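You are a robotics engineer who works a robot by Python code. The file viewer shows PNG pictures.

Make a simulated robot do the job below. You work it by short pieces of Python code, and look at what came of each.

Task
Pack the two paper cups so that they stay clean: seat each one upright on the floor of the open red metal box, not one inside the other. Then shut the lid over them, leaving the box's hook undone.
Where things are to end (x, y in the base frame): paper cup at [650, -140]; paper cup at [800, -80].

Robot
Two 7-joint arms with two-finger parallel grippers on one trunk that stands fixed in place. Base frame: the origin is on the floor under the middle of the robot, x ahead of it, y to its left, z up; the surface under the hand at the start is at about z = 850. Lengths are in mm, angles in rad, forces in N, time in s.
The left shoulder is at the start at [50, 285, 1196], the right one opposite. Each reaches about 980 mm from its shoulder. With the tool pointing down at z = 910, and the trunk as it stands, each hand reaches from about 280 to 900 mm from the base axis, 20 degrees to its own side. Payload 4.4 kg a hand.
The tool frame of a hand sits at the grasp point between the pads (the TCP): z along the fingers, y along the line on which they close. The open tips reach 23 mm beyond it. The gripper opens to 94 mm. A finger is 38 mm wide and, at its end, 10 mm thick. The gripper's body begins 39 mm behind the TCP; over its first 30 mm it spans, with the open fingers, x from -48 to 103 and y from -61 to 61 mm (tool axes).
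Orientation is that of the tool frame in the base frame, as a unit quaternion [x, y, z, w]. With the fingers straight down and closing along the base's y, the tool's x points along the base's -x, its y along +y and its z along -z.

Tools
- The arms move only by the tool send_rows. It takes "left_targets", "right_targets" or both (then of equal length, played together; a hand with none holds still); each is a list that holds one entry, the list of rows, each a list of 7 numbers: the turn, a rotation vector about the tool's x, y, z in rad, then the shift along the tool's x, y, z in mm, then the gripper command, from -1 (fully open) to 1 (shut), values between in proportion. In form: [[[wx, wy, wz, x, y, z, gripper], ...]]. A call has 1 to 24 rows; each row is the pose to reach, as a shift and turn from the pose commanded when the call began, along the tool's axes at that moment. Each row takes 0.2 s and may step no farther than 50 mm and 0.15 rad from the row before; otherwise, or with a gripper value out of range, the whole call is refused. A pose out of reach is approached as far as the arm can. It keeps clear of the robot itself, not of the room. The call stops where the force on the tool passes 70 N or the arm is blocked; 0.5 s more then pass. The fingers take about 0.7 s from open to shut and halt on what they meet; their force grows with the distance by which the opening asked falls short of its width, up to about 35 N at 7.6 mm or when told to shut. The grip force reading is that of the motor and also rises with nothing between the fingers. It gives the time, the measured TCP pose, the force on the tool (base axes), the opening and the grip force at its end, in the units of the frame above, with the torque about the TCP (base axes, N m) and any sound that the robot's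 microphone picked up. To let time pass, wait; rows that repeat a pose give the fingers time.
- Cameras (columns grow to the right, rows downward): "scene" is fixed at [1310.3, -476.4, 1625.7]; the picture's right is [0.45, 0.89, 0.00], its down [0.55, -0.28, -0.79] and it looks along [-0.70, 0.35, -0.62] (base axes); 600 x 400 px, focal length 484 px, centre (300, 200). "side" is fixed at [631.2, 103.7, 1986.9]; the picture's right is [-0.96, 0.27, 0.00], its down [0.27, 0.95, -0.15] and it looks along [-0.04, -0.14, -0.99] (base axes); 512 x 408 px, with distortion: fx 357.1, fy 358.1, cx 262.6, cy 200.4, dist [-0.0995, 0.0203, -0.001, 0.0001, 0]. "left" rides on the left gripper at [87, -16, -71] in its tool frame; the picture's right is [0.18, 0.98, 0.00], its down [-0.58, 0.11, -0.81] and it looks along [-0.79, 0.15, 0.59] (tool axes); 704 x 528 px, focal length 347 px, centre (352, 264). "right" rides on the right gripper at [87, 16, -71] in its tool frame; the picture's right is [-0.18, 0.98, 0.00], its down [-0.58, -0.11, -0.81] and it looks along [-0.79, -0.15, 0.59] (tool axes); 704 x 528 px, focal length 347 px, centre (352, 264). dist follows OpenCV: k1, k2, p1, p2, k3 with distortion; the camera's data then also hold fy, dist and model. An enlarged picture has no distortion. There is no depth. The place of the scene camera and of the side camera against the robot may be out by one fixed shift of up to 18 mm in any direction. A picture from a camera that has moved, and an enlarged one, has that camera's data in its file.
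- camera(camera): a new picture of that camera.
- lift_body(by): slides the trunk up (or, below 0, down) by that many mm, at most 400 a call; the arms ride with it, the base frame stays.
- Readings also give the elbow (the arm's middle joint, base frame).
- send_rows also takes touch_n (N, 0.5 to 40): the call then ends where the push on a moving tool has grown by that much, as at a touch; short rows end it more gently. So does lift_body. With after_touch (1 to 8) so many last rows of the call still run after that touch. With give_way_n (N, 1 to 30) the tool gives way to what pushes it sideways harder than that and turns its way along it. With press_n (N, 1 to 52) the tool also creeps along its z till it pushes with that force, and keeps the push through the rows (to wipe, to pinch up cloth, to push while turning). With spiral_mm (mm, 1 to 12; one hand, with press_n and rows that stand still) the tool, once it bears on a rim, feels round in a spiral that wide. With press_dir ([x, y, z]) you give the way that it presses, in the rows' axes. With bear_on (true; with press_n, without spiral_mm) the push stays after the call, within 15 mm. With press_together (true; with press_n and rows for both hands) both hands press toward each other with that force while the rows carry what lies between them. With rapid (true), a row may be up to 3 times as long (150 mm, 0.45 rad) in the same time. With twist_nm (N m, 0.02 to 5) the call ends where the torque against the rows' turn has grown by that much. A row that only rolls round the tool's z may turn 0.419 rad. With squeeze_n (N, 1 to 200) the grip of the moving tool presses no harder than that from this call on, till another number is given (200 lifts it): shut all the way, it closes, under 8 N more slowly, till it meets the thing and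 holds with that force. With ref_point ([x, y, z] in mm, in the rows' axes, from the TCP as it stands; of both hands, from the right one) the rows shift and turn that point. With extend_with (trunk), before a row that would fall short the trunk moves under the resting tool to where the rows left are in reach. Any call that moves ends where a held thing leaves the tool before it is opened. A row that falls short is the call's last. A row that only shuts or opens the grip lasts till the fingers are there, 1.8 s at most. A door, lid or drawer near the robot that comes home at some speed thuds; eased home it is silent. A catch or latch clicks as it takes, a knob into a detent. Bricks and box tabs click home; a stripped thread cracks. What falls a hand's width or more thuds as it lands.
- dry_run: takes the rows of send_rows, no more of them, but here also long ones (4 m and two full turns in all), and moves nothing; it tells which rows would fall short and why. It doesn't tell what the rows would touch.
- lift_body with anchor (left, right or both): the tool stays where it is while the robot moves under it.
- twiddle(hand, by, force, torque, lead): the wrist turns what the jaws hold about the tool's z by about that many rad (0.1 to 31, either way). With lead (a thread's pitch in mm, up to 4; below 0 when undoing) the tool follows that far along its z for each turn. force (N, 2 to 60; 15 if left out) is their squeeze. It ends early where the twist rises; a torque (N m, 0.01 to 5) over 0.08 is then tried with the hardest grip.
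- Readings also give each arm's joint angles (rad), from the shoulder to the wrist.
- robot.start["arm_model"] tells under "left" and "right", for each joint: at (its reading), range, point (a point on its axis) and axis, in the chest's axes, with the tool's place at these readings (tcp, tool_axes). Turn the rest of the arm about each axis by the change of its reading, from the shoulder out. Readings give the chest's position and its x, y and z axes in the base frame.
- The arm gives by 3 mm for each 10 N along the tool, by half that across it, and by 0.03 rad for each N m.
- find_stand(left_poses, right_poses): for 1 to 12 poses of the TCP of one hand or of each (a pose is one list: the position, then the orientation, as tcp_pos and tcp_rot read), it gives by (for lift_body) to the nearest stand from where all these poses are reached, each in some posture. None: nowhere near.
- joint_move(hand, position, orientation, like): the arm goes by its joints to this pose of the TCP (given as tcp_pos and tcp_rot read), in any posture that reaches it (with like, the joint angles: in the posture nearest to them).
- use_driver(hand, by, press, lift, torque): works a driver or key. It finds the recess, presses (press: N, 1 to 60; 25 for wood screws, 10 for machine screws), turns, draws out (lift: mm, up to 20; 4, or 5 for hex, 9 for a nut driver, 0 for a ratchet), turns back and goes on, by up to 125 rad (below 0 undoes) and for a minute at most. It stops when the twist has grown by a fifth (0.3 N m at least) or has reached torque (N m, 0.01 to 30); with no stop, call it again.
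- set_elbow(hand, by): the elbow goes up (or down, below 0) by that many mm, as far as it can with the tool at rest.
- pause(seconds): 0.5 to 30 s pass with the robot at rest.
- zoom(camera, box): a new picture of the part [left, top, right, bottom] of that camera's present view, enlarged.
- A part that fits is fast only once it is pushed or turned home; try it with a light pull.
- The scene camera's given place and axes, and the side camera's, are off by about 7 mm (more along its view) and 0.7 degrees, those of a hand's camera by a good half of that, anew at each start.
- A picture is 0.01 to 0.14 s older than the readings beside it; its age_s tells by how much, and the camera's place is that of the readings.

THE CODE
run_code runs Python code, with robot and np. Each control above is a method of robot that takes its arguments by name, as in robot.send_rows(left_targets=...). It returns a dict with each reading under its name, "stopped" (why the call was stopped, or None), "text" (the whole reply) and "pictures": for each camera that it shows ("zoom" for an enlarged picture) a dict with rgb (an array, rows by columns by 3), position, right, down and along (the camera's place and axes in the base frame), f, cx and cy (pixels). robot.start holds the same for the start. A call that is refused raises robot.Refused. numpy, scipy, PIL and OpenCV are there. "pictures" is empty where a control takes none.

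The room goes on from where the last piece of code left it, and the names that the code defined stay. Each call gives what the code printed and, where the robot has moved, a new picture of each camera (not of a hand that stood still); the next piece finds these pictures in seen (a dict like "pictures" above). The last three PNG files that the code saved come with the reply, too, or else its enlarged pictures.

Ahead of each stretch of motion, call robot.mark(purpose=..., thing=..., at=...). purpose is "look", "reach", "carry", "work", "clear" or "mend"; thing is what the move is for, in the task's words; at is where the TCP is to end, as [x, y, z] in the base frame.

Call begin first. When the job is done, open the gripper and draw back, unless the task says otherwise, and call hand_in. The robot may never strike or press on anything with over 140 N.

Request:
begin()

```text
The code runs in /workdir/runs/start0.
clock: 0.0
left_tcp_pos: [648.3, 140.1, 1213.6]
left_tcp_rot: [0.0, 1.0, 0.0, 0.0]
left_wrist_force: [0.5, -1.2, 0.0]
left_torque: [-0.02, 0.01, -0.01]
left_grip_width: 93.9
left_gripper_force: 0.1
left_joint angles: [1.576, 0.417, -1.131, 1.445, 1.518, -2.011, 1.019]
left_elbow: [439.9, 439.8, 1205.7]
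right_tcp_pos: [589.8, -360.9, 1217.9]
right_tcp_rot: [0.0, 1.0, 0.0, -0.001]
right_wrist_force: [0.4, 1.0, -0.4]
right_torque: [-0.01, 0.04, -0.01]
right_grip_width: 94.0
right_gripper_force: 0.1
right_joint angles: [1.588, 0.909, -1.14, 1.688, -1.504, 2.011, -2.346]
right_elbow: [320.7, -607.7, 1209.3]
trunk travel left (down, up): [-275.0, 288.0]
chest position: [-0.9, 1.2, 1195.9]
chest axes: [[1.0, 0.0, 0.0], [0.0, 1.0, 0.0], [0.0, 0.0, 1.0]]
at 0 s; pictures: scene, right, left, side
```

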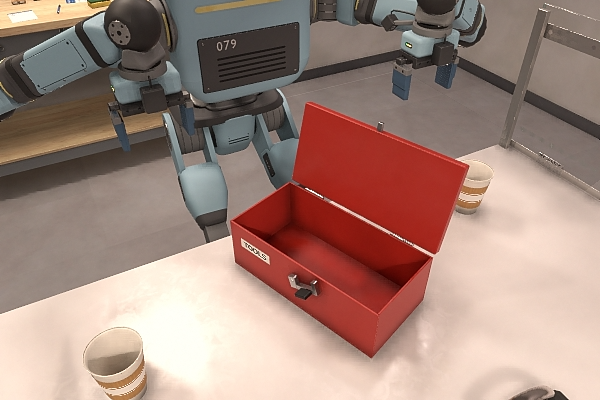

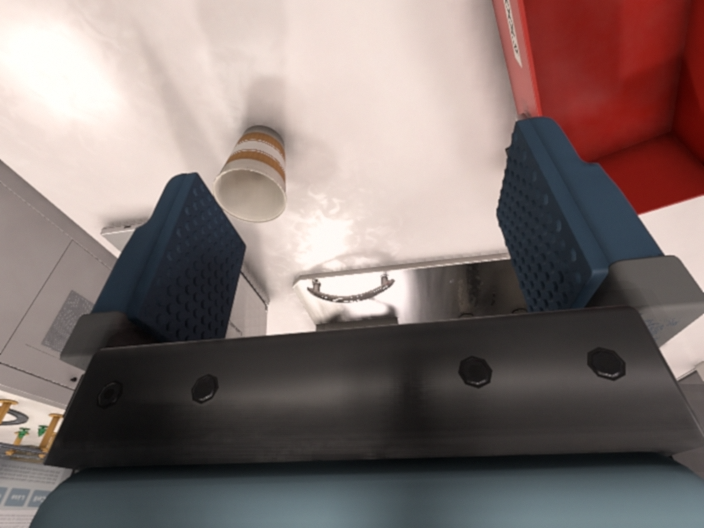

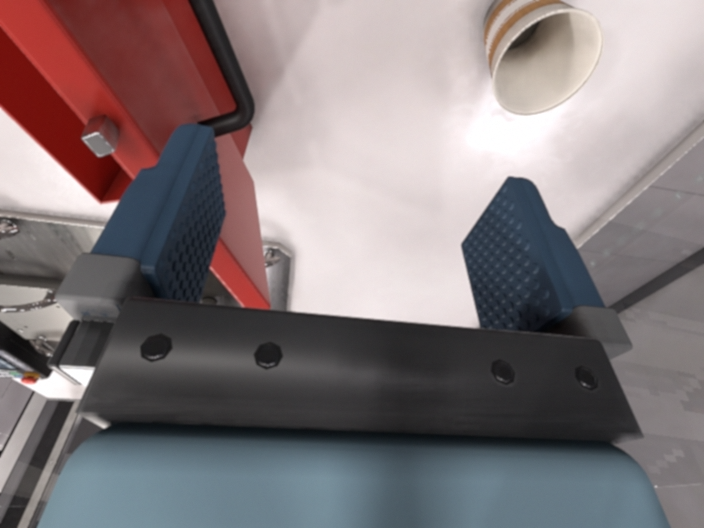

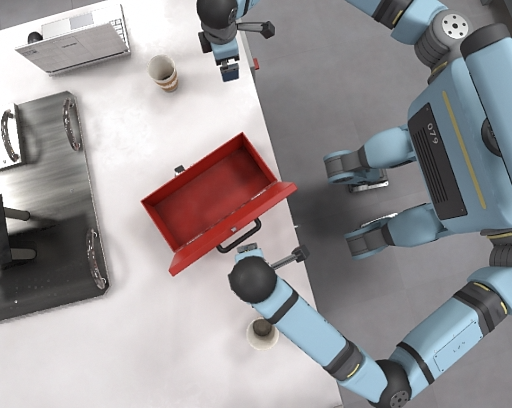

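```python
import pprint
print({k:(v if k not in('pictures',) else None) for k,v in robot.start.items() if k!='text'})
for k,p in robot.start['pictures'].items():
    print(k,{a:b for a,b in p.items() if a!='rgb'})
from PIL import Image
z=robot.zoom(camera='scene',box=[210,80,510,380])
print({a:b for a,b in z['pictures']['zoom'].items() if a!='rgb'})
z2=robot.zoom(camera='side',box=[120,110,320,310])
print({a:b for a,b in z2['pictures']['zoom'].items() if a!='rgb'})
```

```text
{'stopped': None, 'clock': 0.0, 'left_tcp_pos': [648.3, 140.1, 1213.6], 'left_tcp_rot': [0.0, 1.0, 0.0, 0.0], 'left_wrist_force': [0.5, -1.2, 0.0], 'left_torque': [-0.02, 0.01, -0.01], 'left_grip_width': 93.9, 'left_gripper_force': 0.1, 'left_joint angles': [1.576, 0.417, -1.131, 1.445, 1.518, -2.011, 1.019], 'left_elbow': [439.9, 439.8, 1205.7], 'right_tcp_pos': [589.8, -360.9, 1217.9], 'right_tcp_rot': [0.0, 1.0, 0.0, -0.001], 'right_wrist_force': [0.4, 1.0, -0.4], 'right_torque': [-0.01, 0.04, -0.01], 'right_grip_width': 94.0, 'right_gripper_force': 0.1, 'right_joint angles': [1.588, 0.909, -1.14, 1.688, -1.504, 2.011, -2.346], 'right_elbow': [320.7, -607.7, 1209.3], 'trunk travel left (down, up)': [-275.0, 288.0], 'chest position': [-0.9, 1.2, 1195.9], 'chest axes': [[1.0, 0.0, 0.0], [0.0, 1.0, 0.0], [0.0, 0.0, 1.0]], 'pictures': None, 'arm_model': {'left': {'at': [1.57673, 0.41696, -1.13097, 1.44601, 1.51774, -2.0101, 1.01857], 'range': [[-1.15192, 2.96706], [-0.40143, 2.56563], [-2.56563, 2.56563], [0.03491, 2.51327], [-2.86234, 2.86234], [-2.00713, 2.00713], [-3.00197, 3.00197]], 'point': [[50.0, 209.4, 0.0], [50.0, 285.0, 0.0], [165.2, 336.0, 0.7], [441.3, 438.5, 10.8], [519.3, 350.0, 64.3], [648.5, 140.4, 180.0], [648.5, 140.4, 125.0]], 'axis': [[0.0, -1.0, 0.0], [-0.0059, 0.0, 1.0], [-0.9143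, -0.4049, -0.0054], [0.1777, -0.3893, -0.9038], [-0.4749, 0.7705, -0.4253], [-0.8513, -0.5247, 0.0], [0.0, 0.0, 1.0]], 'slides': [False, False, False, False, False, False, False], 'tcp': [648.5, 140.4, 18.0], 'tool_axes': [[-1.0, -0.0001, 0.0], [-0.0001, 1.0, 0.0], [0.0, 0.0, -1.0]]}, 'right': {'at': [1.58773, 0.90914, -1.1404, 1.68808, -1.50378, 2.00992, -2.34537], 'range': [[-1.15192, 2.96706], [-0.40143, 2.56563], [-2.56563, 2.56563], [0.03491, 2.51327], [-2.86234, 2.86234], [-2.00713, 2.00713], [-3.00197, 3.00197]], 'point': [[50.0, -209.4, 0.0], [50.0, -285.0, 0.0], [127.4, -384.4, 1.3], [322.2, -605.2, 13.0], [417.1, -536.7, 68.6], [589.3, -360.8, 184.3], [589.3, -360.8, 129.3]], 'axis': [[0.0, -1.0, 0.0], [0.017, 0.0, -0.9999], [0.6144, -0.7889, 0.0104], [-0.3446, -0.2564, 0.9031], [0.633, 0.6469, 0.4252], [-0.7147, 0.6994, 0.0], [0.0001, 0.0, -1.0]], 'slides': [False, False, False, False, False, False, False], 'tcp': [589.3, -360.8, 22.3], 'tool_axes': [[-1.0, -0.0001, -0.0001], [-0.0001, 1.0, 0.0], [0.0001, 0.0, -1.0]]}}}
scene {'position': array([1310.3, -476.4, 1625.7]), 'right': array([0.4482, 0.8939, 0.    ]), 'down': array([ 0.553 , -0.2773, -0.7857]), 'along': array([-0.7023,  0.3522, -0.6187]), 'f': 483.7, 'cx': 300.0, 'cy': 200.0, 'age_s': 0.073}
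right {'position': array([ 502.1, -345.9, 1290.5]), 'right': array([ 1.845e-01,  9.828e-01, -7.000e-04]), 'down': array([ 0.5824, -0.1088,  0.8056]), 'along': array([ 0.7918, -0.1491, -0.5924]), 'f': 347.4, 'cx': 352.0, 'cy': 264.0, 'age_s': 0.036}
left {'position': array([ 562.4,  124.4, 1284.7]), 'right': array([-1.844e-01,  9.829e-01, -4.000e-04]), 'down': array([0.5811, 0.1094, 0.8065]), 'along': array([ 0.7927,  0.1485, -0.5912]), 'f': 347.4, 'cx': 352.0, 'cy': 264.0, 'age_s': 0.052}
side {'position': array([ 631.2,  103.7, 1986.9]), 'right': array([-0.9634,  0.2681,  0.    ]), 'down': array([ 0.2652,  0.9528, -0.1479]), 'along': array([-0.0397, -0.1425, -0.989 ]), 'f': 357.1, 'cx': 262.6, 'cy': 200.4, 'fy': 358.1, 'dist': array([-0.0995,  0.0203, -0.001 ,  0.0001,  0.    ]), 'model': 'radial', 'age_s': 0.069}
{'position': array([1310.3, -476.4, 1625.7]), 'right': array([0.4482, 0.8939, 0.    ]), 'down': array([ 0.553 , -0.2773, -0.7857]), 'along': array([-0.7023,  0.3522, -0.6187]), 'f': 644.9, 'cx': 220.0, 'cy': 160.0, 'age_s': 0.073}
{'position': array([ 631.2,  103.7, 1986.9]), 'right': array([-0.9634,  0.2681,  0.    ]), 'down': array([ 0.2652,  0.9528, -0.1479]), 'along': array([-0.0397, -0.1425, -0.989 ]), 'f': 715.4, 'cx': 344.3, 'cy': 184.5, 'age_s': 0.069}
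at 0 s; pictures: 002_zoom.png, 003_zoom.png
```

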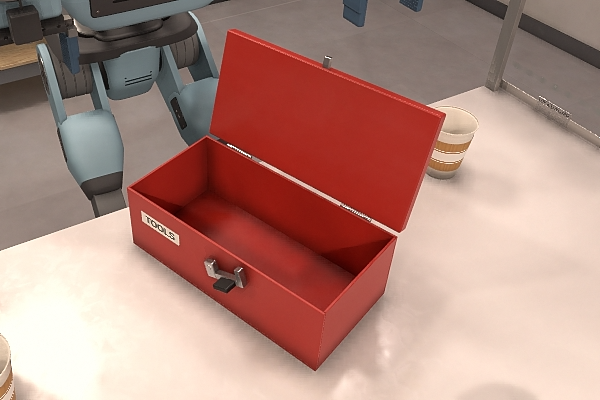

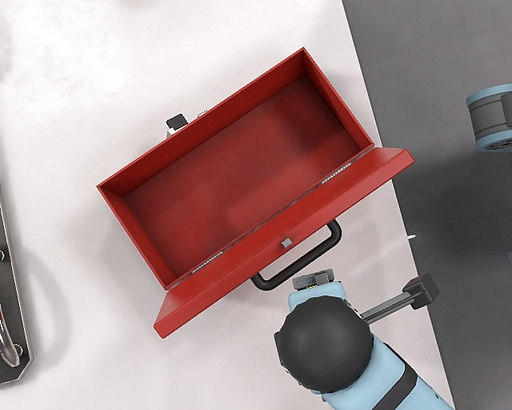

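```python
import cv2
Z={}
def zoom(name,cam,box):
    z=robot.zoom(camera=cam,box=box)['pictures']['zoom']; Z[name]=z
    print(name,z['rgb'].shape,z['f'],z['cx'],z['cy'])
    return z
Z['sbox']=z['pictures']['zoom'];Z['tbox']=z2['pictures']['zoom']
zoom('scR','scene',[55,310,190,400])
zoom('scL','scene',[420,140,540,220])
zoom('sbox2','scene',[220,170,460,370])
```

```text
scR (400, 600, 3) 2149.7 1088.9 -488.9
scL (400, 600, 3) 2418.4 -600.0 300.0
sbox2 (400, 600, 3) 967.4 220.0 60.0
at 0 s; pictures: 004_zoom.png, 005_zoom.png, 006_zoom.png
```

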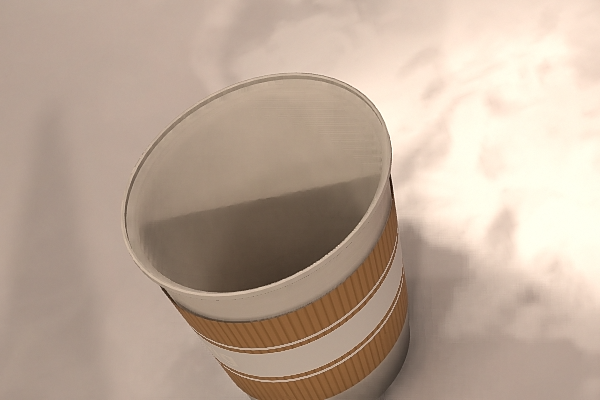

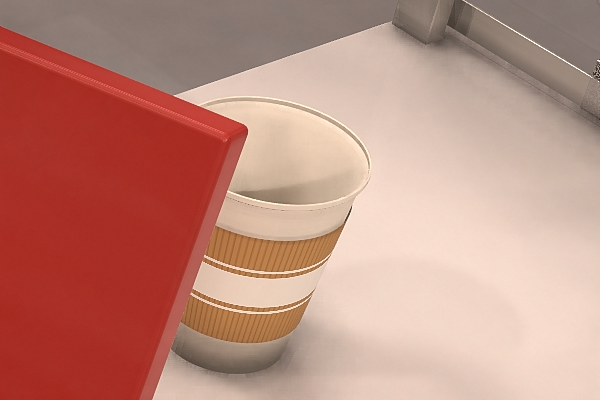

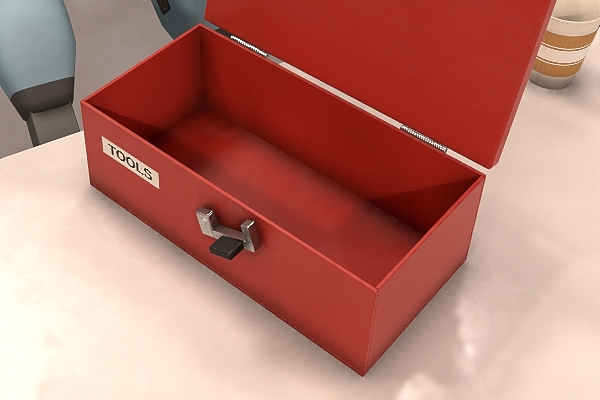

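```python
zoom('tcR','side',[125,40,205,104])
zoom('tcL','side',[222,300,302,364])
zoom('tbox2','side',[130,125,310,285])
```

```text
tcR (410, 512, 3) 2139.8 856.8 990.6
tcL (410, 512, 3) 2189.0 259.7 -614.5
tbox2 (410, 512, 3) 899.4 366.1 192.5
at 0 s; pictures: 007_zoom.png, 008_zoom.png, 009_zoom.png
```

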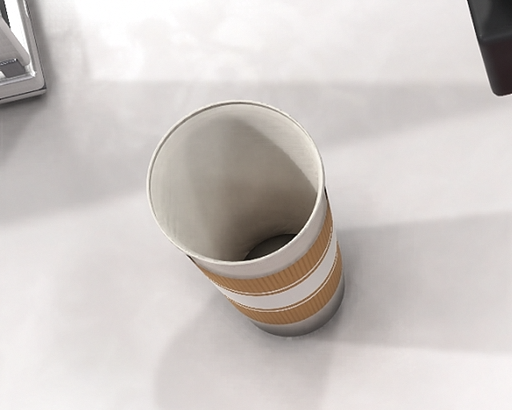

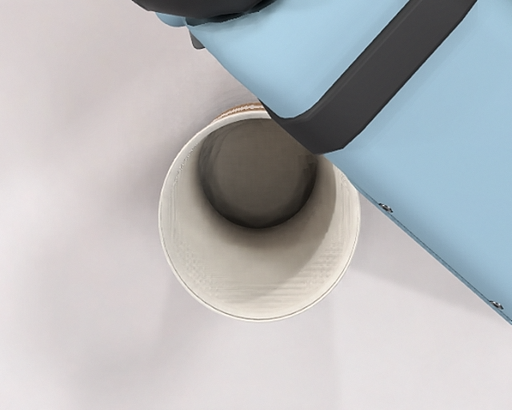

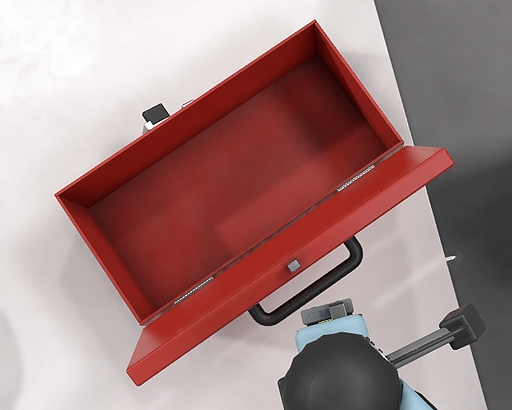

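```python
def ray(c,u,v):
    x=(u-c['cx'])/c['f']; y=(v-c['cy'])/c.get('fy',c['f'])
    if 'dist' in c:
        K=np.array([[c['f'],0,c['cx']],[0,c['fy'],c['cy']],[0,0,1]])
        x,y=cv2.undistortPoints(np.array([[[u,v]]],float),K,np.array(c['dist']))[0,0]
    d=np.array(c['along'])+x*np.array(c['right'])+y*np.array(c['down'])
    return np.array(c['position'],float),d/np.linalg.norm(d)
def tri(*obs):
    A=np.zeros((3,3));b=np.zeros(3);R=[]
    for c,u,v in obs:
        o,d=ray(c,u,v);M=np.eye(3)-np.outer(d,d);A+=M;b+=M@o;R.append((o,M))
    p=np.linalg.solve(A,b)
    return p.round(1),[round(float(np.linalg.norm(M@(p-o))),1) for o,M in R]
def onz(c,u,v,z):
    o,d=ray(c,u,v);return o+d*(z-o[2])/d[2]
def proj(c,p):
    q=np.array(p,float)-c['position']
    x=q@c['right']/(q@c['along']);y=q@c['down']/(q@c['along'])
    if 'dist' in c:
        k1,k2,p1,p2,k3=c['dist'];r2=x*x+y*y;s=1+k1*r2+k2*r2*r2
        x,y=x*s+2*p1*x*y+p2*(r2+2*x*x),y*s+p1*(r2+2*y*y)+2*p2*x*y
    return np.array([c['cx']+c['f']*x,c['cy']+c.get('fy',c['f'])*y])
S=Z['sbox2'];T=Z['tbox2']
for n,a,b in [('nf',(81,101),(315,19)),('nh',(199,25),(404,143)),('fh',(486,174),(141,325)),('ff',(377,290),(54,195))]:
    print(n,tri((S,*a),(T,*b)))
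print('lid n',tri((Z['sbox'],229,30),(T,446,147)))
print('lid f',tri((Z['sbox'],440,114),(T,126,372)))
print('lid f out',tri((Z['sbox'],446,113),(T,137,386)))
print('peg',tri((Z['sbox'],328,57),(T,293,265)))
print('hook',tri((S,226,247),(T,155,113)))
for a in [(91,184),(363,376),(467,260)]: print(onz(S,*a,850))
print('cupR rim',tri((Z['scR'],257,184),(Z['tcR'],236,182)))
print('cupL rim',tri((Z['scL'],275,152),(Z['tcL'],259,216)))
P=robot.start['pictures']
print('cupR rim',tri((Z['scR'],257,184),(Z['tcR'],236,182),(P['right'],250,195)))
print('cupL rim',tri((Z['scL'],275,152),(Z['tcL'],259,216),(P['left'],547,60)))
print('peg',tri((Z['sbox'],328,57),(T,293,265),(P['left'],98,141)))
zoom('rc','right',[190,110,330,230])
zoom('lc','left',[460,0,620,120])
zoom('lb','left',[0,0,320,320])
```

```text
nf (array([ 588.6, -261.3,  985.4]), [9.7, 9.7])
nh (array([526.7, -95.2, 985.3]), [13.3, 13.3])
fh (array([861. ,  29.9, 997.2]), [8.2, 8.2])
ff (array([ 923.7, -134.1,  994.7]), [5.6, 5.6])
lid n (array([ 508.1,  -46.1, 1162.4]), [11.4, 11.4])
lid f (array([ 840.6,   77.7, 1172.3]), [9.5, 9.5])
lid f out (array([ 835.9,   92.6, 1166.5]), [9.0, 9.0])
peg (array([ 672.6,   24.5, 1181. ]), [11.2, 11.2])
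hook (array([ 799.8, -207.5,  956.2]), [6.3, 6.3])
[ 565.03512455 -263.49293798  850.        ]
[ 906.73227766 -127.46876795  850.        ]
[840.05810004  43.06486325 850.        ]
cupR rim (array([ 781.5, -533.5,  970.4]), [4.7, 4.7])
cupL rim (array([680.8, 302.3, 993.9]), [12.5, 12.5])
cupR rim (array([ 778.4, -533.3,  963. ]), [6.8, 6.0, 6.1])
cupL rim (array([672.3, 307.8, 982.5]), [9.3, 18.7, 10.6])
peg (array([ 666.8,   31.2, 1168.3]), [15.0, 13.4, 10.6])
rc (528, 704, 3) 1528.6 756.8 677.6
lc (528, 704, 3) 1528.6 -475.2 1161.6
lb (528, 704, 3) 573.2 580.8 435.6
at 0 s; pictures: 010_zoom.png, 011_zoom.png, 012_zoom.png
```

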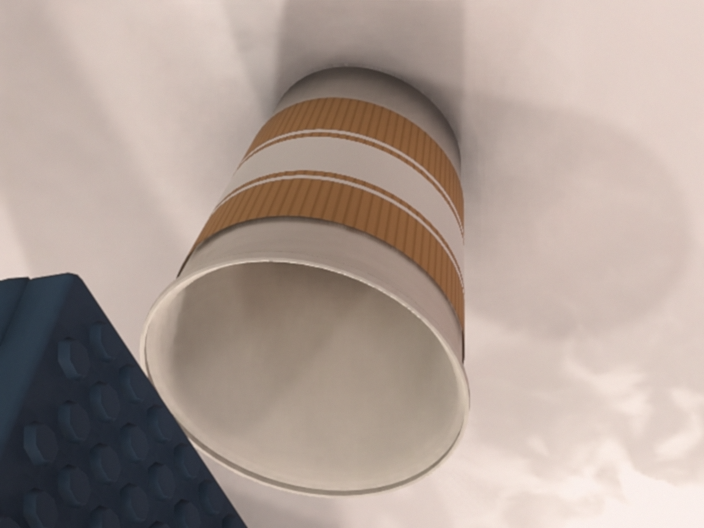

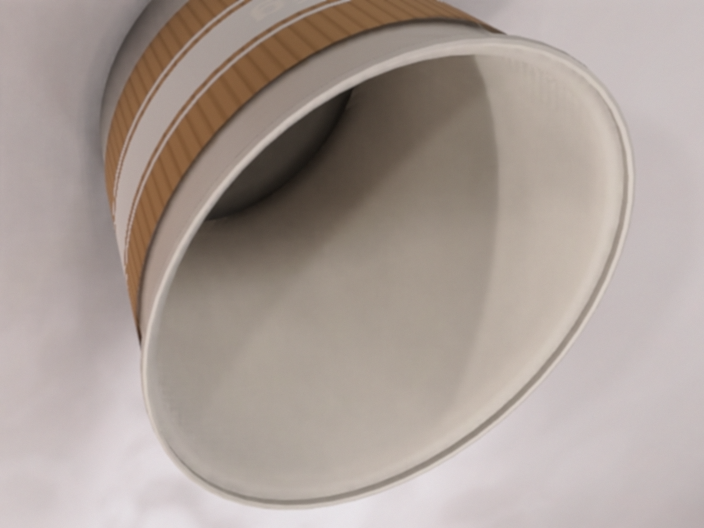

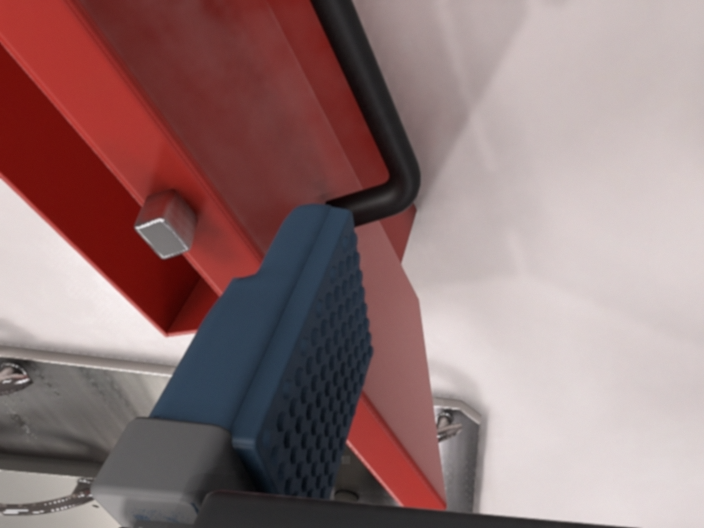

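```python
zoom('sgR','scene',[90,70,225,160])
zoom('sgL','scene',[370,20,505,110])
zoom('tgR','side',[190,20,290,100])
for n,c in [('sgR',robot.start['right_tcp_pos']),('sgL',robot.start['left_tcp_pos']),('tgR',robot.start['right_tcp_pos'])]:
    for s in(-1,1):
        print(n,s,proj(Z[n],np.array(c)+[0,s*52,-23]))
```

```text
sgR (400, 600, 3) 2149.7 933.3 577.8
sgL (400, 600, 3) 2149.7 -311.1 800.0
tgR (410, 512, 3) 1738.0 369.3 900.4
sgR -1 [213.4984574  368.03663907]
sgR 1 [485.54134083 302.72111671]
sgL -1 [167.94541719 383.47844652]
sgL 1 [355.96927695 335.27233402]
tgR -1 [169.6672826  118.88144603]
tgR 1 [223.59592304 309.2728705 ]
at 0 s; pictures: 013_zoom.png, 014_zoom.png, 015_zoom.png
```

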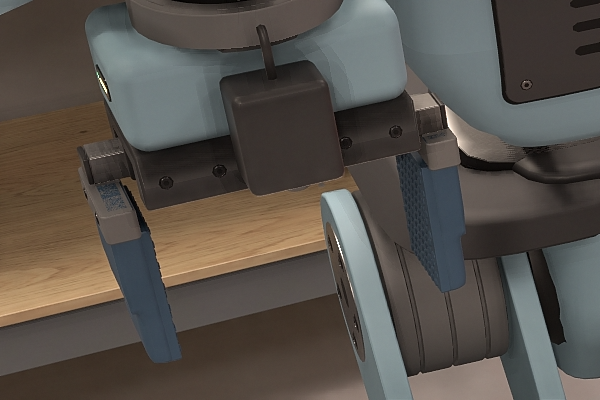

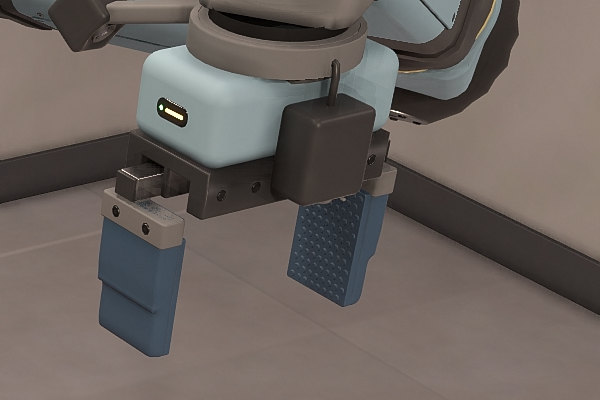

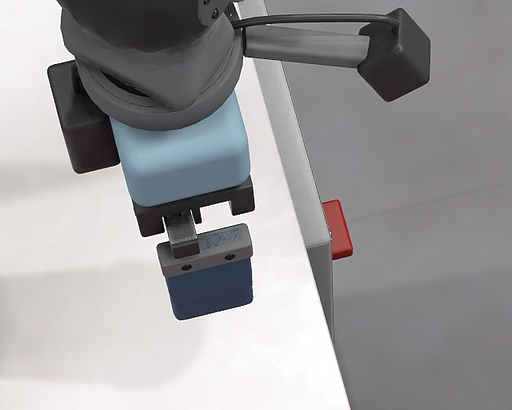

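```python
from scipy.optimize import least_squares
from scipy.spatial.transform import Rotation as Rot
camof={'sbox':'scene','sbox2':'scene','scR':'scene','scL':'scene','sgR':'scene','sgL':'scene','tbox':'side','tbox2':'side','tcR':'side','tcL':'side','tgR':'side','rc':'right','lc':'left','lb':'left'}
for k in P: Z[k+'0']=P[k]; camof[k+'0']=k
cams=['scene','side','right','left']
def corr(c,d,shift=0):
    # d: 3 translation (camera axes), 3 rotation (camera axes)
    B=np.array([c['right'],c['down'],c['along']]).T
    U,_,Vt=np.linalg.svd(B);B=U@Vt
    B2=B@Rot.from_rotvec(d[3:]).as_matrix()
    o=dict(c);o['position']=np.array(c['position'])+B@d[:3]+shift
    o['right'],o['down'],o['along']=B2.T
    return o
known=[('sgR',(166,362),[607.8,-412.9,1195.4]),('sgR',(453,291),[607.8,-308.9,1195.4]),
('sgL',(160,356),[666.3,88.1,1191]),('sgL',(99,325),[630,83.5,1191]),('sgL',(351,305),[666.3,192.1,1191]),('sgL',(287,275),[630,187.1,1191]),
('tgR',(176,320),[608.3,-303.9,1195.4]),('tgR',(254,302),[571.3,-303.9,1195.4])]
rims={'R':[('scR',[(122,222),(129,187),(160,134),(220,91),(300,72),(360,89),(391,145),(387,186),(350,240),(290,277),(210,296),(160,283),(130,250)]),
 ('tcR',[(147,185),(160,142),(195,111),(235,100),(280,110),(312,140),(325,180),(313,222),(280,252),(238,265),(190,253),(158,222)]),
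 ('rc',[(140,350),(160,298),(210,268),(270,258),(340,272),(410,310),(455,358),(470,405),(450,455),(400,487),(335,496),(260,483)])],
 'L':[('scL',[(200,104),(250,96),(310,107),(355,134),(373,166),(355,195),(300,210),(250,203)]),
 ('tcL',[(159,215),(172,166),(205,129),(360,215),(346,270),(310,307),(260,321),(208,306),(172,268)]),
 ('lc',[(141,365),(160,270),(220,172),(310,95),(400,51),(500,35),(580,62),(625,125),(634,190),(605,290),(530,385),(440,460),(350,500),(280,509),(200,483),(155,430)])]}
bases={'R':[('tcR',[(255,324),(290,337),(325,324),(344,293)]),('rc',[(280,100),(310,74),(345,66),(400,82),(440,114),(459,150)])],
 'L':[('scL',[(175,352),(200,367),(235,374),(265,369),(282,354)]),('lc',[(101,110),(112,60),(145,10)])]}
boxobs=[('sbox2',(81,101),(-1,-1,1)),('sbox2',(199,25),(-1,1,1)),('sbox2',(486,174),(1,1,1)),('sbox2',(377,290),(1,-1,1)),
('sbox2',(91,184),(-1,-1,0)),('sbox2',(363,376),(1,-1,0)),('sbox2',(467,260),(1,1,0)),
('tbox2',(315,19),(-1,-1,1)),('tbox2',(404,143),(-1,1,1)),('tbox2',(141,325),(1,1,1)),('tbox2',(54,195),(1,-1,1))]
free=[[('sbox',(328,57)),('tbox2',(293,265)),('lb',(163,238))],
 [('sbox',(229,30)),('tbox2',(446,147))],[('sbox',(440,114)),('tbox2',(126,372)),('lb',(167,335))],[('sbox',(446,113)),('tbox2',(137,386))],[('sbox2',(226,247)),('tbox2',(155,113))]]
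def unpack(x):
    D={c:x[6*i:6*i+6] for i,c in enumerate(cams)};sh=x[24:27]
    return D,sh,x[27],x[28:34],x[34:38],x[38:41],x[41:].reshape(-1,3)
def cam(n,x):
    D,sh,*_=unpack(x);return corr(Z[n],D[camof[n]],sh if camof[n] in('scene','side') else 0)
def boxpt(b,zt,s):
    cx,cy,yaw,L,W,H=b
    u=np.array([np.cos(yaw),np.sin(yaw),0]);v=np.array([-np.sin(yaw),np.cos(yaw),0])
    return np.array([cx,cy,zt+s[2]*H])+u*s[0]*L/2+v*s[1]*W/2
def res(x):
    D,sh,zt,b,cp,(rr,rb,h),F=unpack(x);r=[]
    C={n:cam(n,x) for n in camof}
    for c in cams:
        s=(5,0.009) if c in('scene','side') else (2.5,0.005)
        r+=list(D[c][:3]/s[0]/np.array([1,1,1.5]))+list(D[c][3:]/s[1])
    r+=list(sh/9);r.append((zt-850)/4)
    def e(n,uv,p,s=1.0):
        c=C[n];d=np.linalg.norm(p-c['position']);return list((proj(c,p)-uv)*d/c['f']/s)
    for n,uv,p in known:r+=e(n,uv,np.array(p),1.2)
    for n,uv,s in boxobs:r+=e(n,uv,boxpt(b,zt,s),1.2)
    for f,p in zip(free,F):
        for n,uv in f:r+=e(n,uv,p,2)
    for i,k in enumerate('RL'):
        for dd,zz,rad in((rims,zt+h,rr),(bases,zt,rb)):
            for n,pts in dd[k]:
                for uv in pts:r.append((np.linalg.norm(onz(C[n],*uv,zz)[:2]-cp[2*i:2*i+2])-rad)/1.5)
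    return np.array(r)
x0=np.r_[np.zeros(27),850,[725,-110,0.36,355,178,135],[780,-533,672,308],[45,30,115],[667,31,1168,508,-46,1162,840,77,1170,836,92,1166,800,-207,956]]
sol=least_squares(res,x0,x_scale='jac');X=sol.x
np.set_printoptions(precision=3,suppress=True,linewidth=150)
print(sol.cost);pprint.pprint(unpack(X));print(res(X).round(1))
sd=np.sqrt(np.diag(np.linalg.inv(sol.jac.T@sol.jac)));print(sd[27:41])
```

```text
1458.283860684536
({'left': array([-2.651, 17.045, 28.552, -0.013,  0.034, -0.078]),
  'right': array([ 1.751, -0.079,  5.085,  0.   ,  0.004,  0.001]),
  'scene': array([-11.696,  -1.538,  21.709,   0.007,   0.052,   0.031]),
  'side': array([-8.391,  3.222,  3.784, -0.01 ,  0.001,  0.014])},
 array([-12.952, -19.606, -22.36 ]),
 np.float64(867.6619046848019),
 array([ 725.405, -114.306,    0.326,  346.078,  172.57 ,  114.576]),
 array([ 769.102, -517.435,  692.153,  303.241]),
 array([ 42.861,  28.564, 108.072]),
 array([[ 691.161,   39.072, 1167.261],
       [ 515.441,  -41.306, 1150.997],
       [ 822.32 ,   41.697, 1146.15 ],
       [ 838.942,   84.404, 1147.201],
       [ 794.626, -207.567,  949.65 ]]))
[ -2.3  -0.3   2.9   0.7   5.8   3.4  -1.7   0.6   0.5  -1.1   0.2   1.6   0.7  -0.    1.4   0.    0.9   0.2  -1.1   6.8   7.6  -2.7   6.8 -15.7
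  -1.4  -2.2  -2.5   4.4  -2.4   3.1  -0.9   1.6   2.4  -1.3   1.4  -1.3   0.3  -1.8  -0.5  -1.2  -0.8   1.3  -1.4   0.1  -0.2  -0.1   1.   -1.2
   0.9   0.6   1.1   0.4  -1.3   0.6   0.9   0.3  -0.7  -0.1   0.    0.6  -0.4  -0.2   0.2  -0.8   1.5  -0.9  11.6  -0.1  -4.9  10.3  -9.2  -8.8
  -1.3  -0.3  -0.5   1.3 -18.6   1.7   8.3 -18.   22.9  24.2   0.2   0.    0.1  -0.2   0.1   0.    0.   -0.1   0.5  -0.3  -0.3  -0.6  -0.4  -0.4
  -0.6   0.1   0.3  -0.1   1.    1.1   0.6  -0.   -0.   -0.2   0.1   0.2   0.3   1.    1.1   0.5   0.4  -0.4  -0.5   0.5   0.5   0.3   0.5   0.
  -0.2   0.2   0.6   0.3   0.1   0.1   0.6   0.8   1.    0.5   0.1   0.2   0.2   0.3  -0.4  -0.2   0.4   1.7   1.9   1.7   0.3  -0.2  -0.1   1.9
   2.4   0.3   1.3   2.2   0.6  -0.7  -1.7  -2.2  -1.9  -0.9  -1.8  -2.   -1.9  -1.9  -1.7  -1.1  -0.8  -0.5  -0.2   0.   -0.6   0.1   0.5   0.4
  -0.6  -1.3  -0.1  -0.1  -0.5  -0.8  -0.5   0.7  -0.   -1.5]
[1.728 1.069 0.932 0.003 1.251 0.929 1.155 1.364 1.094 1.557 1.861 0.23  0.632 0.915]
at 0 s; pictures: none, as the robot has not moved
```

```python
free[2]=free[2][:2]
sol=least_squares(res,x0,x_scale='jac');X=sol.x
print(sol.cost);pprint.pprint(unpack(X));print(res(X).round(1))
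sd=np.sqrt(np.diag(np.linalg.inv(sol.jac.T@sol.jac)));print(sd[27:41])
D,sh,zt,b,cp,(rr,rb,hh),F=unpack(X)
for s in [(1,-1,1),(1,1,1),(1,1,0)]: print(s,boxpt(b,zt,s),proj(cam('lb',X),boxpt(b,zt,s)))
```

```text
19.815635692203127
({'left': array([-1.786,  0.506, -0.281,  0.001, -0.002, -0.003]),
  'right': array([ 2.013, -1.625,  4.614,  0.   ,  0.004,  0.001]),
  'scene': array([ 2.114,  3.211,  5.572, -0.002,  0.013,  0.016]),
  'side': array([ 1.041, -1.841, -0.576,  0.002,  0.007, -0.015])},
 array([ -1.609,   1.403, -11.435]),
 np.float64(850.627183819207),
 array([ 722.306, -107.727,    0.359,  358.492,  177.691,  119.195]),
 array([ 778.73 , -524.193,  674.657,  316.855]),
 array([ 45.015,  30.101, 110.841]),
 array([[ 669.607,   33.227, 1158.522],
       [ 505.531,  -38.018, 1144.861],
       [ 839.565,   86.788, 1147.425],
       [ 834.759,  101.967, 1141.25 ],
       [ 796.481, -201.228,  936.237]]))
[ 0.4  0.6  0.7 -0.3  1.4  1.7  0.2 -0.4 -0.1  0.2  0.8 -1.6  0.8 -0.6  1.2  0.1  0.8  0.2 -0.7  0.2 -0.1  0.1 -0.5 -0.5 -0.2  0.2 -1.3  0.2  0.9
  0.1 -0.5  0.  -0.1  0.1  0.2 -0.1 -0.3 -0.1 -0.   0.4  0.5 -0.  -0.8 -0.1  0.   0.3  1.  -1.6  0.   0.5 -0.5  0.9  0.3  0.5  0.4  0.1 -0.7 -0.5
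  0.1  0.5  0.1 -1.4 -0.2  0.2  0.2  0.3  0.2  0.3  0.4 -0.1 -0.1  0.3 -0.7 -0.2 -0.3  0.7  0.5  0.   0.2 -0.4  0.1  0.   0.  -0.1 -0.4 -0.1 -0.2
  0.4  0.1 -0.4 -0.1 -0.2  0.1  0.2 -0.2  0.4  0.2 -0.7  0.1  0.2 -0.   0.   0.  -0.1 -0.1 -0.3 -0.6 -0.   0.1 -0.2  0.  -0.5 -0.5  0.3  0.2 -0.1
  0.1 -0.3 -0.6 -0.   0.4  0.1  0.   0.   0.6 -0.2  0.2 -0.1 -0.2  0.1  0.4  0.7  0.1  0.1  0.4  0.3  0.6  0.8  0.1  0.1  0.1  1.2  1.  -0.2 -0.4
 -0.6 -0.4 -0.3 -0.2 -0.2 -0.2 -0.1 -0.1  0.2  0.4  0.  -0.2 -0.1 -0.1 -0.1  0.2  0.3 -0.6 -0.1  0.3  0.3 -0.2 -0.3 -0.3  0.1  0.  -0.2 -0.5 -0.2
  0.1 -0.5]
[1.784 1.106 0.91  0.003 1.261 0.925 1.182 1.394 1.119 1.673 1.824 0.234 0.663 0.953]
(1, -1, 1) [ 921.349 -127.836  969.822] [170.434 337.867]
(1, 1, 1) [858.839  38.497 969.822] [390.297 307.047]
(1, 1, 0) [858.839  38.497 850.627] [418.874 211.103]
at 0 s; pictures: none, as the robot has not moved
```

```python
zoom('arm','side',[200,200,440,392]);camof['arm']='side'
zoom('handle','side',[200,205,280,269]);camof['handle']='side'
zoom('hook','scene',[270,260,345,310]);camof['hook']='scene'
```

```text
arm (410, 512, 3) 722.8 131.8 0.6
handle (410, 512, 3) 2269.9 400.5 -28.9
hook (400, 600, 3) 3869.5 240.0 -480.0
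at 0 s; pictures: 016_zoom.png, 017_zoom.png, 018_zoom.png
```

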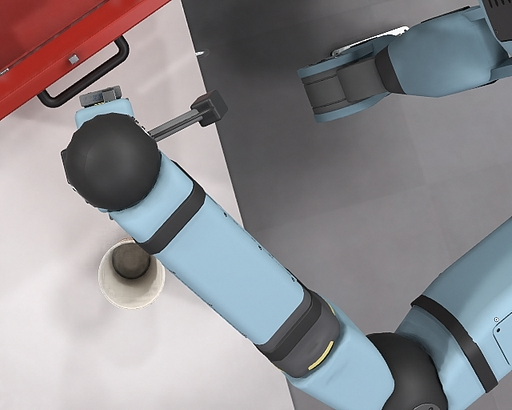

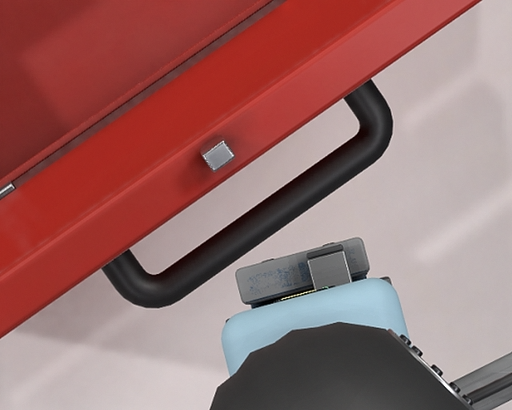

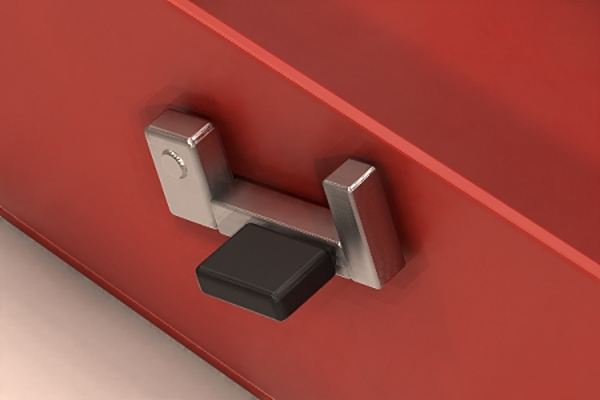

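```python
zoom('hingeF','scene',[370,215,460,275]);camof['hingeF']='scene'
zoom('hingeN','scene',[275,160,365,220]);camof['hingeN']='scene'
zoom('lh','left',[140,0,320,150]);camof['lh']='left'
```

```text
hingeF (400, 600, 3) 3224.6 -466.7 -100.0
hingeN (400, 600, 3) 3224.6 166.7 266.7
lh (528, 704, 3) 1222.9 781.4 929.3
at 0 s; pictures: 019_zoom.png, 020_zoom.png, 021_zoom.png
```

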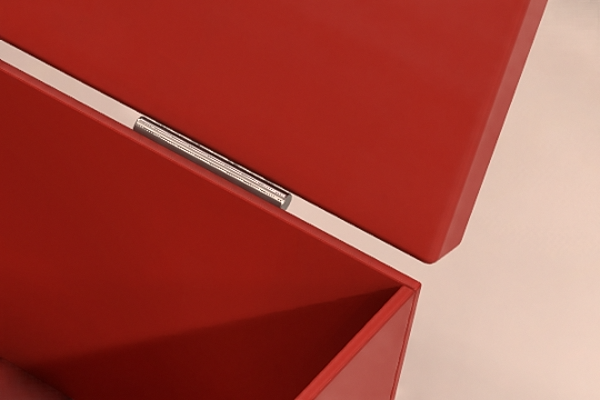

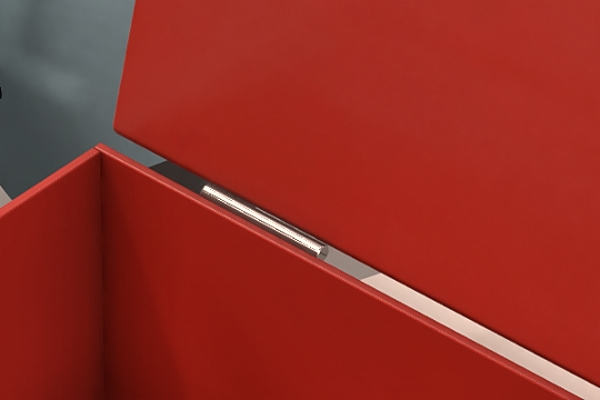

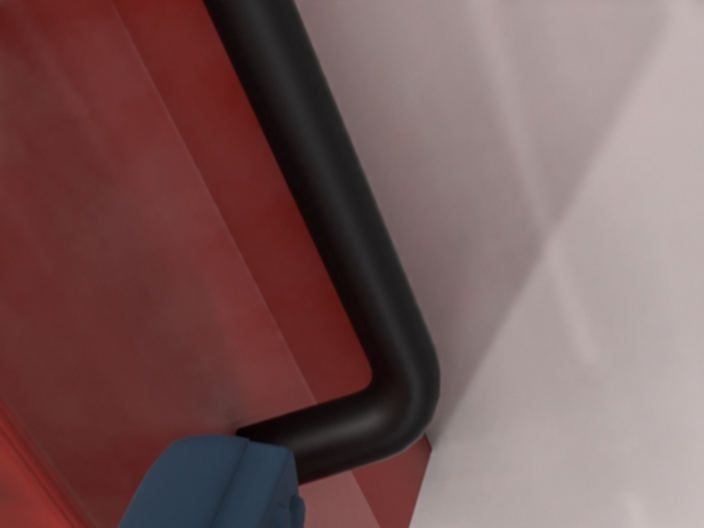

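```python
yaw=b[2];U=np.array([np.cos(yaw),np.sin(yaw),0]);V=np.array([-np.sin(yaw),np.cos(yaw),0]);Wz=np.array([0,0,1.])
BC=np.array([b[0],b[1],0])
tob=lambda p:np.array([(p-BC)@U,(p-BC)@V,p[2]])
frb=lambda q:BC+q[0]*U+q[1]*V+q[2]*Wz
C={n:cam(n,X) for n in camof}
def T2(*o):
    p,e=tri(*[(C[n],u,v) for n,u,v in o]);return tob(p).round(1),e
print('hingeF end',T2(('hingeF',287,201),('tbox2',175,302)))
print('hingeF end2',T2(('hingeF',137,124),('tbox2',212,279)))
print('hingeN end',T2(('hingeN',324,252),('tbox2',338,190)))
print('hingeN end2',T2(('hingeN',204,191),('tbox2',373,166)))
print('handle far corner',T2(('handle',152,292),('lh',403,410)))
for f in F: print(tob(f))
def onu(n,u,v,uu):
    o,d=ray(C[n],u,v);t=(uu-(o-BC)@U)/(d@U);return tob(o+t*d)
print('lid bottom inner far',onu('hingeF',431,264,179),'outer',onu('hingeF',461,243,179),'box corner',onu('hingeF',421,285,179))
print('lid bottom inner near',onu('hingeN',114,131,-179),'box corner',onu('hingeN',99,144,-179))
print('floor corner', onu('sbox2',202,104,-176), onu('tbox2',318,54,-176))
AM=robot.start['arm_model']
def fk(h,q,chest=np.array([-0.9,1.2,1195.9])):
    m=AM[h];R=np.eye(3);t=np.zeros(3);pts=[]
    for i in range(7):
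        p=np.array(m['point'][i]);a=np.array(m['axis'][i]);a=a/np.linalg.norm(a)
        pts.append(R@p+t+chest)
        Ri=Rot.from_rotvec(a*(q[i]-m['at'][i])).as_matrix()
        t=R@(p-Ri@p)+t;R=R@Ri
    return R@np.array(m['tcp'])+t+chest,R@np.array(m['tool_axes']).T,np.array(pts)
def Rdown(psi): # tool x points to -(cos psi, sin psi)
    return Rot.from_rotvec([0,0,psi]).as_matrix()@np.diag([-1.,1,-1])
cur={h:(np.array(robot.start[h+'_tcp_pos']),Rot.from_quat(robot.start[h+'_tcp_rot']).as_matrix()) for h in('left','right')}
def row(h,p,R,g,base=None):
    p0,R0=base or cur[h]
    return [float(v) for v in list(Rot.from_matrix(R0.T@R).as_rotvec())+list(R0.T@(np.array(p)-p0))+[g]]
r=robot.dry_run(left_targets=[[row('left',[675,317,1100],Rdown(0),-1),row('left',[675,317,955],Rdown(0),-1),row('left',[675,317,1300],Rdown(0),-1),row('left',[650,-140,1300],Rdown(yaw),-1),row('left',[650,-140,955],Rdown(yaw),-1)]])
print(r)
r=robot.dry_run(right_targets=[[row('right',[779,-524,1100],Rdown(0),-1),row('right',[779,-524,955],Rdown(0),-1),row('right',[779,-524,1110],Rdown(0),-1),row('right',[800,-80,1110],Rdown(yaw),-1),row('right',[800,-80,955],Rdown(yaw),-1)]])
print(r)
```

```text
hingeF end (array([134.8,  90.2, 972. ]), [0.8, 0.8])
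hingeF end2 (array([ 85.8,  91.7, 970.6]), [1.1, 1.1])
hingeN end (array([-85. ,  91.5, 971.4]), [0.4, 0.4])
hingeN end2 (array([-134.2,   91.2,  971.1]), [0.7, 0.7])
handle far corner (array([  55.6,  170.1, 1050.7]), [0.1, 0.1])
[   0.256  150.483 1158.522]
[-178.395  141.513 1144.861]
[ 178.192  140.83  1147.425]
[ 179.034  156.729 1141.25 ]
[  36.542 -113.618  936.237]
lid bottom inner far [179.     94.457 972.569] outer [179.    113.224 966.884] box corner [179.     90.729 967.173]
lid bottom inner near [-179.      95.429  971.892] box corner [-179.      87.949  970.594]
floor corner [-176.      85.747  854.435] [-176.     -87.835  845.378]
{'stopped': None, 'text': 'every row is in reach', 'every row is in reach': '', 'pictures': {}}
{'stopped': None, 'text': 'right hand would fall short: row 1, 2, 3 (row 1: joint 7 at its end (1 is at the shoulder); short by 10.0 mm and 0.0 rad; another posture of the arm reaches the last pose; with extend_with the robot looks for a place from which the rows are in reach)', 'right hand would fall short': 'row 1, 2, 3 (row 1: joint 7 at its end (1 is at the shoulder); short by 10.0 mm and 0.0 rad; another posture of the arm reaches the last pose; with extend_with the robot looks for a place from which the rows are in reach)', 'pictures': {}}
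at 0 s; pictures: scene, side
```

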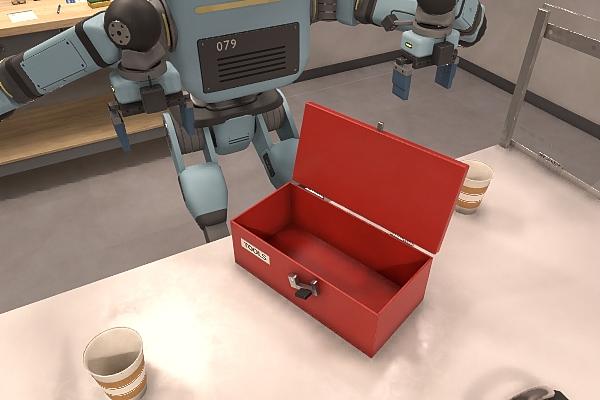

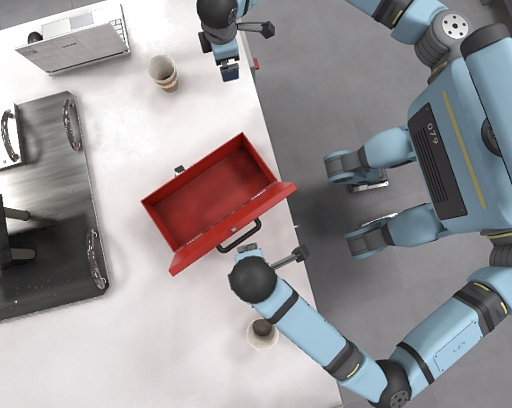

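```python
def ik(h,p,R,q0,ez=None,chest=np.array([-0.9,1.2,1195.9]),w=0.02):
    lo,hi=np.array(AM[h]['range']).T
    def f(q):
        pp,RR,pts=fk(h,q,chest)
        r=list(pp-p)+list(300*Rot.from_matrix(RR.T@R).as_rotvec())+list(w*(q-q0))
        if ez is not None:r.append(0.01*(pts[3][2]-ez))
        return np.array(r)
    s=least_squares(f,np.clip(q0,lo+1e-3,hi-1e-3),bounds=(lo,hi))
    return s.x,np.linalg.norm(s.fun[:6])
HV,HZ=92.0,971.0
def lidpts(th):
    d=np.array([-np.cos(th),np.sin(th)]);n=np.array([np.sin(th),np.cos(th)])
    o=[]
    for u in np.linspace(-179,179,37):
        for s in np.linspace(3,181,10):
            for t in(1,18):
                vz=np.array([HV,HZ])+s*d+t*n;o.append(frb([u,*vz]))
    return np.array(o)
LP=lidpts(np.radians(105.3))
def segd(a,b_,Pp):
    t=np.clip((Pp-a)@(b_-a)/((b_-a)@(b_-a)),0,1);return np.linalg.norm(Pp-a-t[:,None]*(b_-a),axis=1).min()
print(tob(LP[-2]),tob(LP[-1]))
qL=np.array(AM['left']['at']);qR=np.array(AM['right']['at'])
for dz in(0,100,180):
  ch=np.array([-0.9,1.2,1195.9+dz])
  for ez in(1200,1280,1350,1420):
    q,e=ik('left',np.array([650,-140,962]),Rdown(0),np.array([1.5,0,-1,1,1.5,-1.3,1.0]),ez,ch)
    pts=fk('left',q,ch)[2]
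    print(dz,ez,round(e,1),q.round(2),pts[3].round(),'axis clearance',round(segd(pts[4],pts[5],LP)))
for p,psi in(([779,-524,1011],-0.5),([779,-524,958],-0.5),([779,-524,1110],-0.4),([800,-80,1110],0),([800,-80,960],0)):
  for ez in(1150,1220,1300):
    q,e=ik('right',np.array(p),Rdown(psi),qR,ez);print(p,ez,round(e,1),q.round(2),fk('right',q)[2][3].round())
```

```text
[ 179.     140.726 1145.321] [ 179.     157.123 1140.835]
0 1200 0.0 [ 1.59 -0.15 -1.82  0.99  1.73 -1.37  1.12] [ 462.  205. 1200.] axis clearance 8
0 1280 0.0 [ 1.81 -0.25 -2.24  0.99  2.22 -1.14  1.02] [ 443.  165. 1280.] axis clearance 43
0 1350 0.0 [ 1.95 -0.4  -2.57  0.99  2.67 -1.01  0.84] [ 411.  114. 1322.] axis clearance 64
0 1420 0.0 [ 1.95 -0.4  -2.57  0.99  2.67 -1.01  0.84] [ 411.  114. 1322.] axis clearance 64
100 1200 0.0 [ 1.34 -0.16 -1.66  0.9   1.43 -1.39  1.08] [ 449.  198. 1200.] axis clearance 6
100 1280 0.0 [ 1.56 -0.23 -2.11  0.9   1.91 -1.15  1.06] [ 454.  172. 1280.] axis clearance 40
100 1350 0.0 [ 1.74 -0.4  -2.57  0.9   2.51 -0.95  0.89] [ 430.  113. 1342.] axis clearance 70
100 1420 0.0 [ 1.74 -0.4  -2.57  0.9   2.51 -0.95  0.89] [ 430.  113. 1342.] axis clearance 70
180 1200 0.0 [ 1.12 -0.22 -1.43  0.74  1.09 -1.4   0.97] [ 414.  175. 1200.] axis clearance 6
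180 1280 0.0 [ 1.35 -0.25 -2.    0.74  1.7  -1.16  1.02] [ 439.  163. 1280.] axis clearance 39
180 1350 0.0 [ 1.53 -0.4  -2.55  0.74  2.37 -0.95  0.9 ] [ 430.  112. 1345.] axis clearance 70
180 1420 0.0 [ 1.53 -0.4  -2.55  0.74  2.37 -0.95  0.9 ] [ 430.  112. 1345.] axis clearance 70
[779, -524, 1011] 1150 0.0 [ 1.41  0.7  -1.26  0.81 -1.8   1.64 -2.55] [ 379. -540. 1150.]
[779, -524, 1011] 1220 0.0 [ 1.66  0.7  -1.87  0.81 -1.35  1.44 -2.55] [ 382. -540. 1220.]
[779, -524, 1011] 1300 0.0 [ 1.89  0.56 -2.57  0.82 -0.77  1.23 -2.67] [ 398. -498. 1293.]
[779, -524, 958] 1150 0.0 [ 1.43  0.7  -1.47  0.79 -1.66  1.5  -2.55] [ 380. -539. 1150.]
[779, -524, 958] 1220 0.0 [ 1.67  0.66 -2.11  0.79 -1.17  1.3  -2.59] [ 391. -527. 1220.]
[779, -524, 958] 1300 0.0 [ 1.81  0.55 -2.57  0.79 -0.76  1.17 -2.68] [ 406. -495. 1264.]
[779, -524, 1110] 1150 0.0 [ 1.4   0.62 -0.82  0.79 -2.16  1.91 -2.72] [ 398. -514. 1150.]
[779, -524, 1110] 1220 0.0 [ 1.64  0.7  -1.48  0.79 -1.63  1.7  -2.65] [ 382. -539. 1220.]
[779, -524, 1110] 1300 0.0 [ 1.91  0.64 -2.2   0.79 -1.08  1.48 -2.7 ] [ 379. -522. 1300.]
[800, -80, 1110] 1150 0.0 [ 1.43 -0.01 -0.83  0.72 -2.26  1.91 -2.59] [ 467. -266. 1150.]
[800, -80, 1110] 1220 0.0 [ 1.62  0.08 -1.43  0.72 -1.65  1.71 -2.51] [ 469. -299. 1220.]
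[800, -80, 1110] 1300 0.0 [ 1.84  0.04 -2.07  0.72 -1.02  1.47 -2.56] [ 456. -284. 1300.]
[800, -80, 960] 1150 0.0 [ 1.46  0.09 -1.53  0.72 -1.66  1.51 -2.51] [ 467. -300. 1150.]
[800, -80, 960] 1220 0.0 [ 1.65  0.04 -2.09  0.72 -1.11  1.3  -2.55] [ 469. -283. 1220.]
[800, -80, 960] 1300 0.0 [ 1.78 -0.08 -2.57  0.72 -0.6   1.17 -2.67] [ 462. -240. 1265.]
at 0 s; pictures: none, as the robot has not moved
```

```python
def Rt(psi,tilt): # tilt>0: wrist displaced toward tool +x (camera side)
    return Rdown(psi)@Rot.from_rotvec([0,-tilt,0]).as_matrix()
print(Rt(0,0.3)[:,2])
for psi,tl in [(0,0),(0.36,.26),(0.36,.35),(0.7,.26),(0.7,.35),(1.0,.26),(1.0,.35),(1.4,.35),(0.36-np.pi,-.5),(0.7-np.pi,-.5),(1.0-np.pi,-.5),(1.3-np.pi,-.5),(0.7-np.pi,-.65),(1.0-np.pi,-.65)]:
  s=''
  for ez in(1150,1200,1250,1300,1400):
    R=Rt(psi,tl)
    q,e=ik('left',np.array([650,-140,962]),R,np.array([1.5,0,-1,1,1.5,-1.3,1.0+psi]),ez)
    pts=fk('left',q)[2]
    s+=f' | ez{pts[3][2]:.0f} e{e:.0f} c{segd(pts[4],pts[5],LP):.0f}'
  print(round(psi,2),tl,s,q.round(2))
```

```text
[ 0.296  0.    -0.955]
0 0  | ez1150 e0 c6 | ez1200 e0 c8 | ez1250 e0 c29 | ez1300 e0 c52 | ez1322 e0 c64 [ 1.95 -0.4  -2.57  0.99  2.67 -1.01  0.84]
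0.36 0.26  | ez1150 e0 c3 | ez1200 e0 c5 | ez1250 e0 c25 | ez1300 e0 c47 | ez1336 e0 c65 [ 1.99 -0.4  -2.51  1.11  2.29 -0.91  1.49]
0.36 0.35  | ez1150 e0 c3 | ez1200 e0 c3 | ez1250 e0 c23 | ez1300 e0 c45 | ez1337 e0 c63 [ 1.99 -0.4  -2.49  1.14  2.14 -0.9   1.61]
0.7 0.26  | ez1150 e0 c4 | ez1200 e0 c7 | ez1250 e0 c31 | ez1300 e0 c55 | ez1319 e0 c65 [ 1.94 -0.4  -2.47  1.04  2.25 -1.05  1.82]
0.7 0.35  | ez1150 e0 c2 | ez1200 e0 c6 | ez1250 e0 c30 | ez1300 e0 c55 | ez1315 e0 c63 [ 1.93 -0.4  -2.44  1.05  2.11 -1.09  1.9 ]
1.0 0.26  | ez1150 e0 c5 | ez1200 e0 c10 | ez1250 e0 c35 | ez1300 e0 c62 | ez1303 e0 c64 [ 1.9  -0.4  -2.44  0.97  2.24 -1.17  2.08]
1.0 0.35  | ez1150 e0 c3 | ez1200 e0 c10 | ez1250 e0 c36 | ez1293 e0 c60 | ez1293 e0 c60 [ 1.87 -0.4  -2.38  0.96  2.09 -1.24  2.15]
1.4 0.35  | ez1150 e0 c5 | ez1200 e0 c14 | ez1250 e0 c43 | ez1262 e0 c51 | ez1262 e0 c51 [ 1.78 -0.4  -2.31  0.83  2.08 -1.42  2.46]
-2.78 -0.5  | ez1150 e0 c0 | ez1200 e0 c4 | ez1250 e0 c18 | ez1300 e0 c40 | ez1335 e0 c57 [ 1.99 -0.4  -2.46  1.19  1.89 -0.93 -1.34]
-2.44 -0.5  | ez1150 e0 c4 | ez1200 e0 c5 | ez1250 e0 c28 | ez1300 e0 c55 | ez1304 e0 c57 [ 1.9  -0.4  -2.38  1.06  1.88 -1.18 -1.11]
-2.14 -0.5  | ez1150 e0 c3 | ez1200 e0 c9 | ez1250 e0 c37 | ez1271 e0 c50 | ez1271 e0 c50 [ 1.8  -0.4  -2.29  0.94  1.85 -1.39 -0.92]
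-1.84 -0.5  | ez1150 e0 c4 | ez1200 e0 c14 | ez1232 e0 c34 | ez1232 e0 c34 | ez1232 e0 c34 [ 1.7  -0.4  -2.17  0.79  1.79 -1.59 -0.73]
-2.44 -0.65  | ez1150 e0 c5 | ez1200 e0 c3 | ez1250 e0 c25 | ez1288 e0 c47 | ez1288 e0 c47 [ 1.85 -0.4  -2.32  1.07  1.66 -1.29 -1.02]
-2.14 -0.65  | ez1150 e0 c3 | ez1200 e0 c6 | ez1242 e0 c33 | ez1242 e0 c33 | ez1242 e0 c33 [ 1.72 -0.4  -2.19  0.91  1.6  -1.55 -0.88]
at 0 s; pictures: none, as the robot has not moved
```

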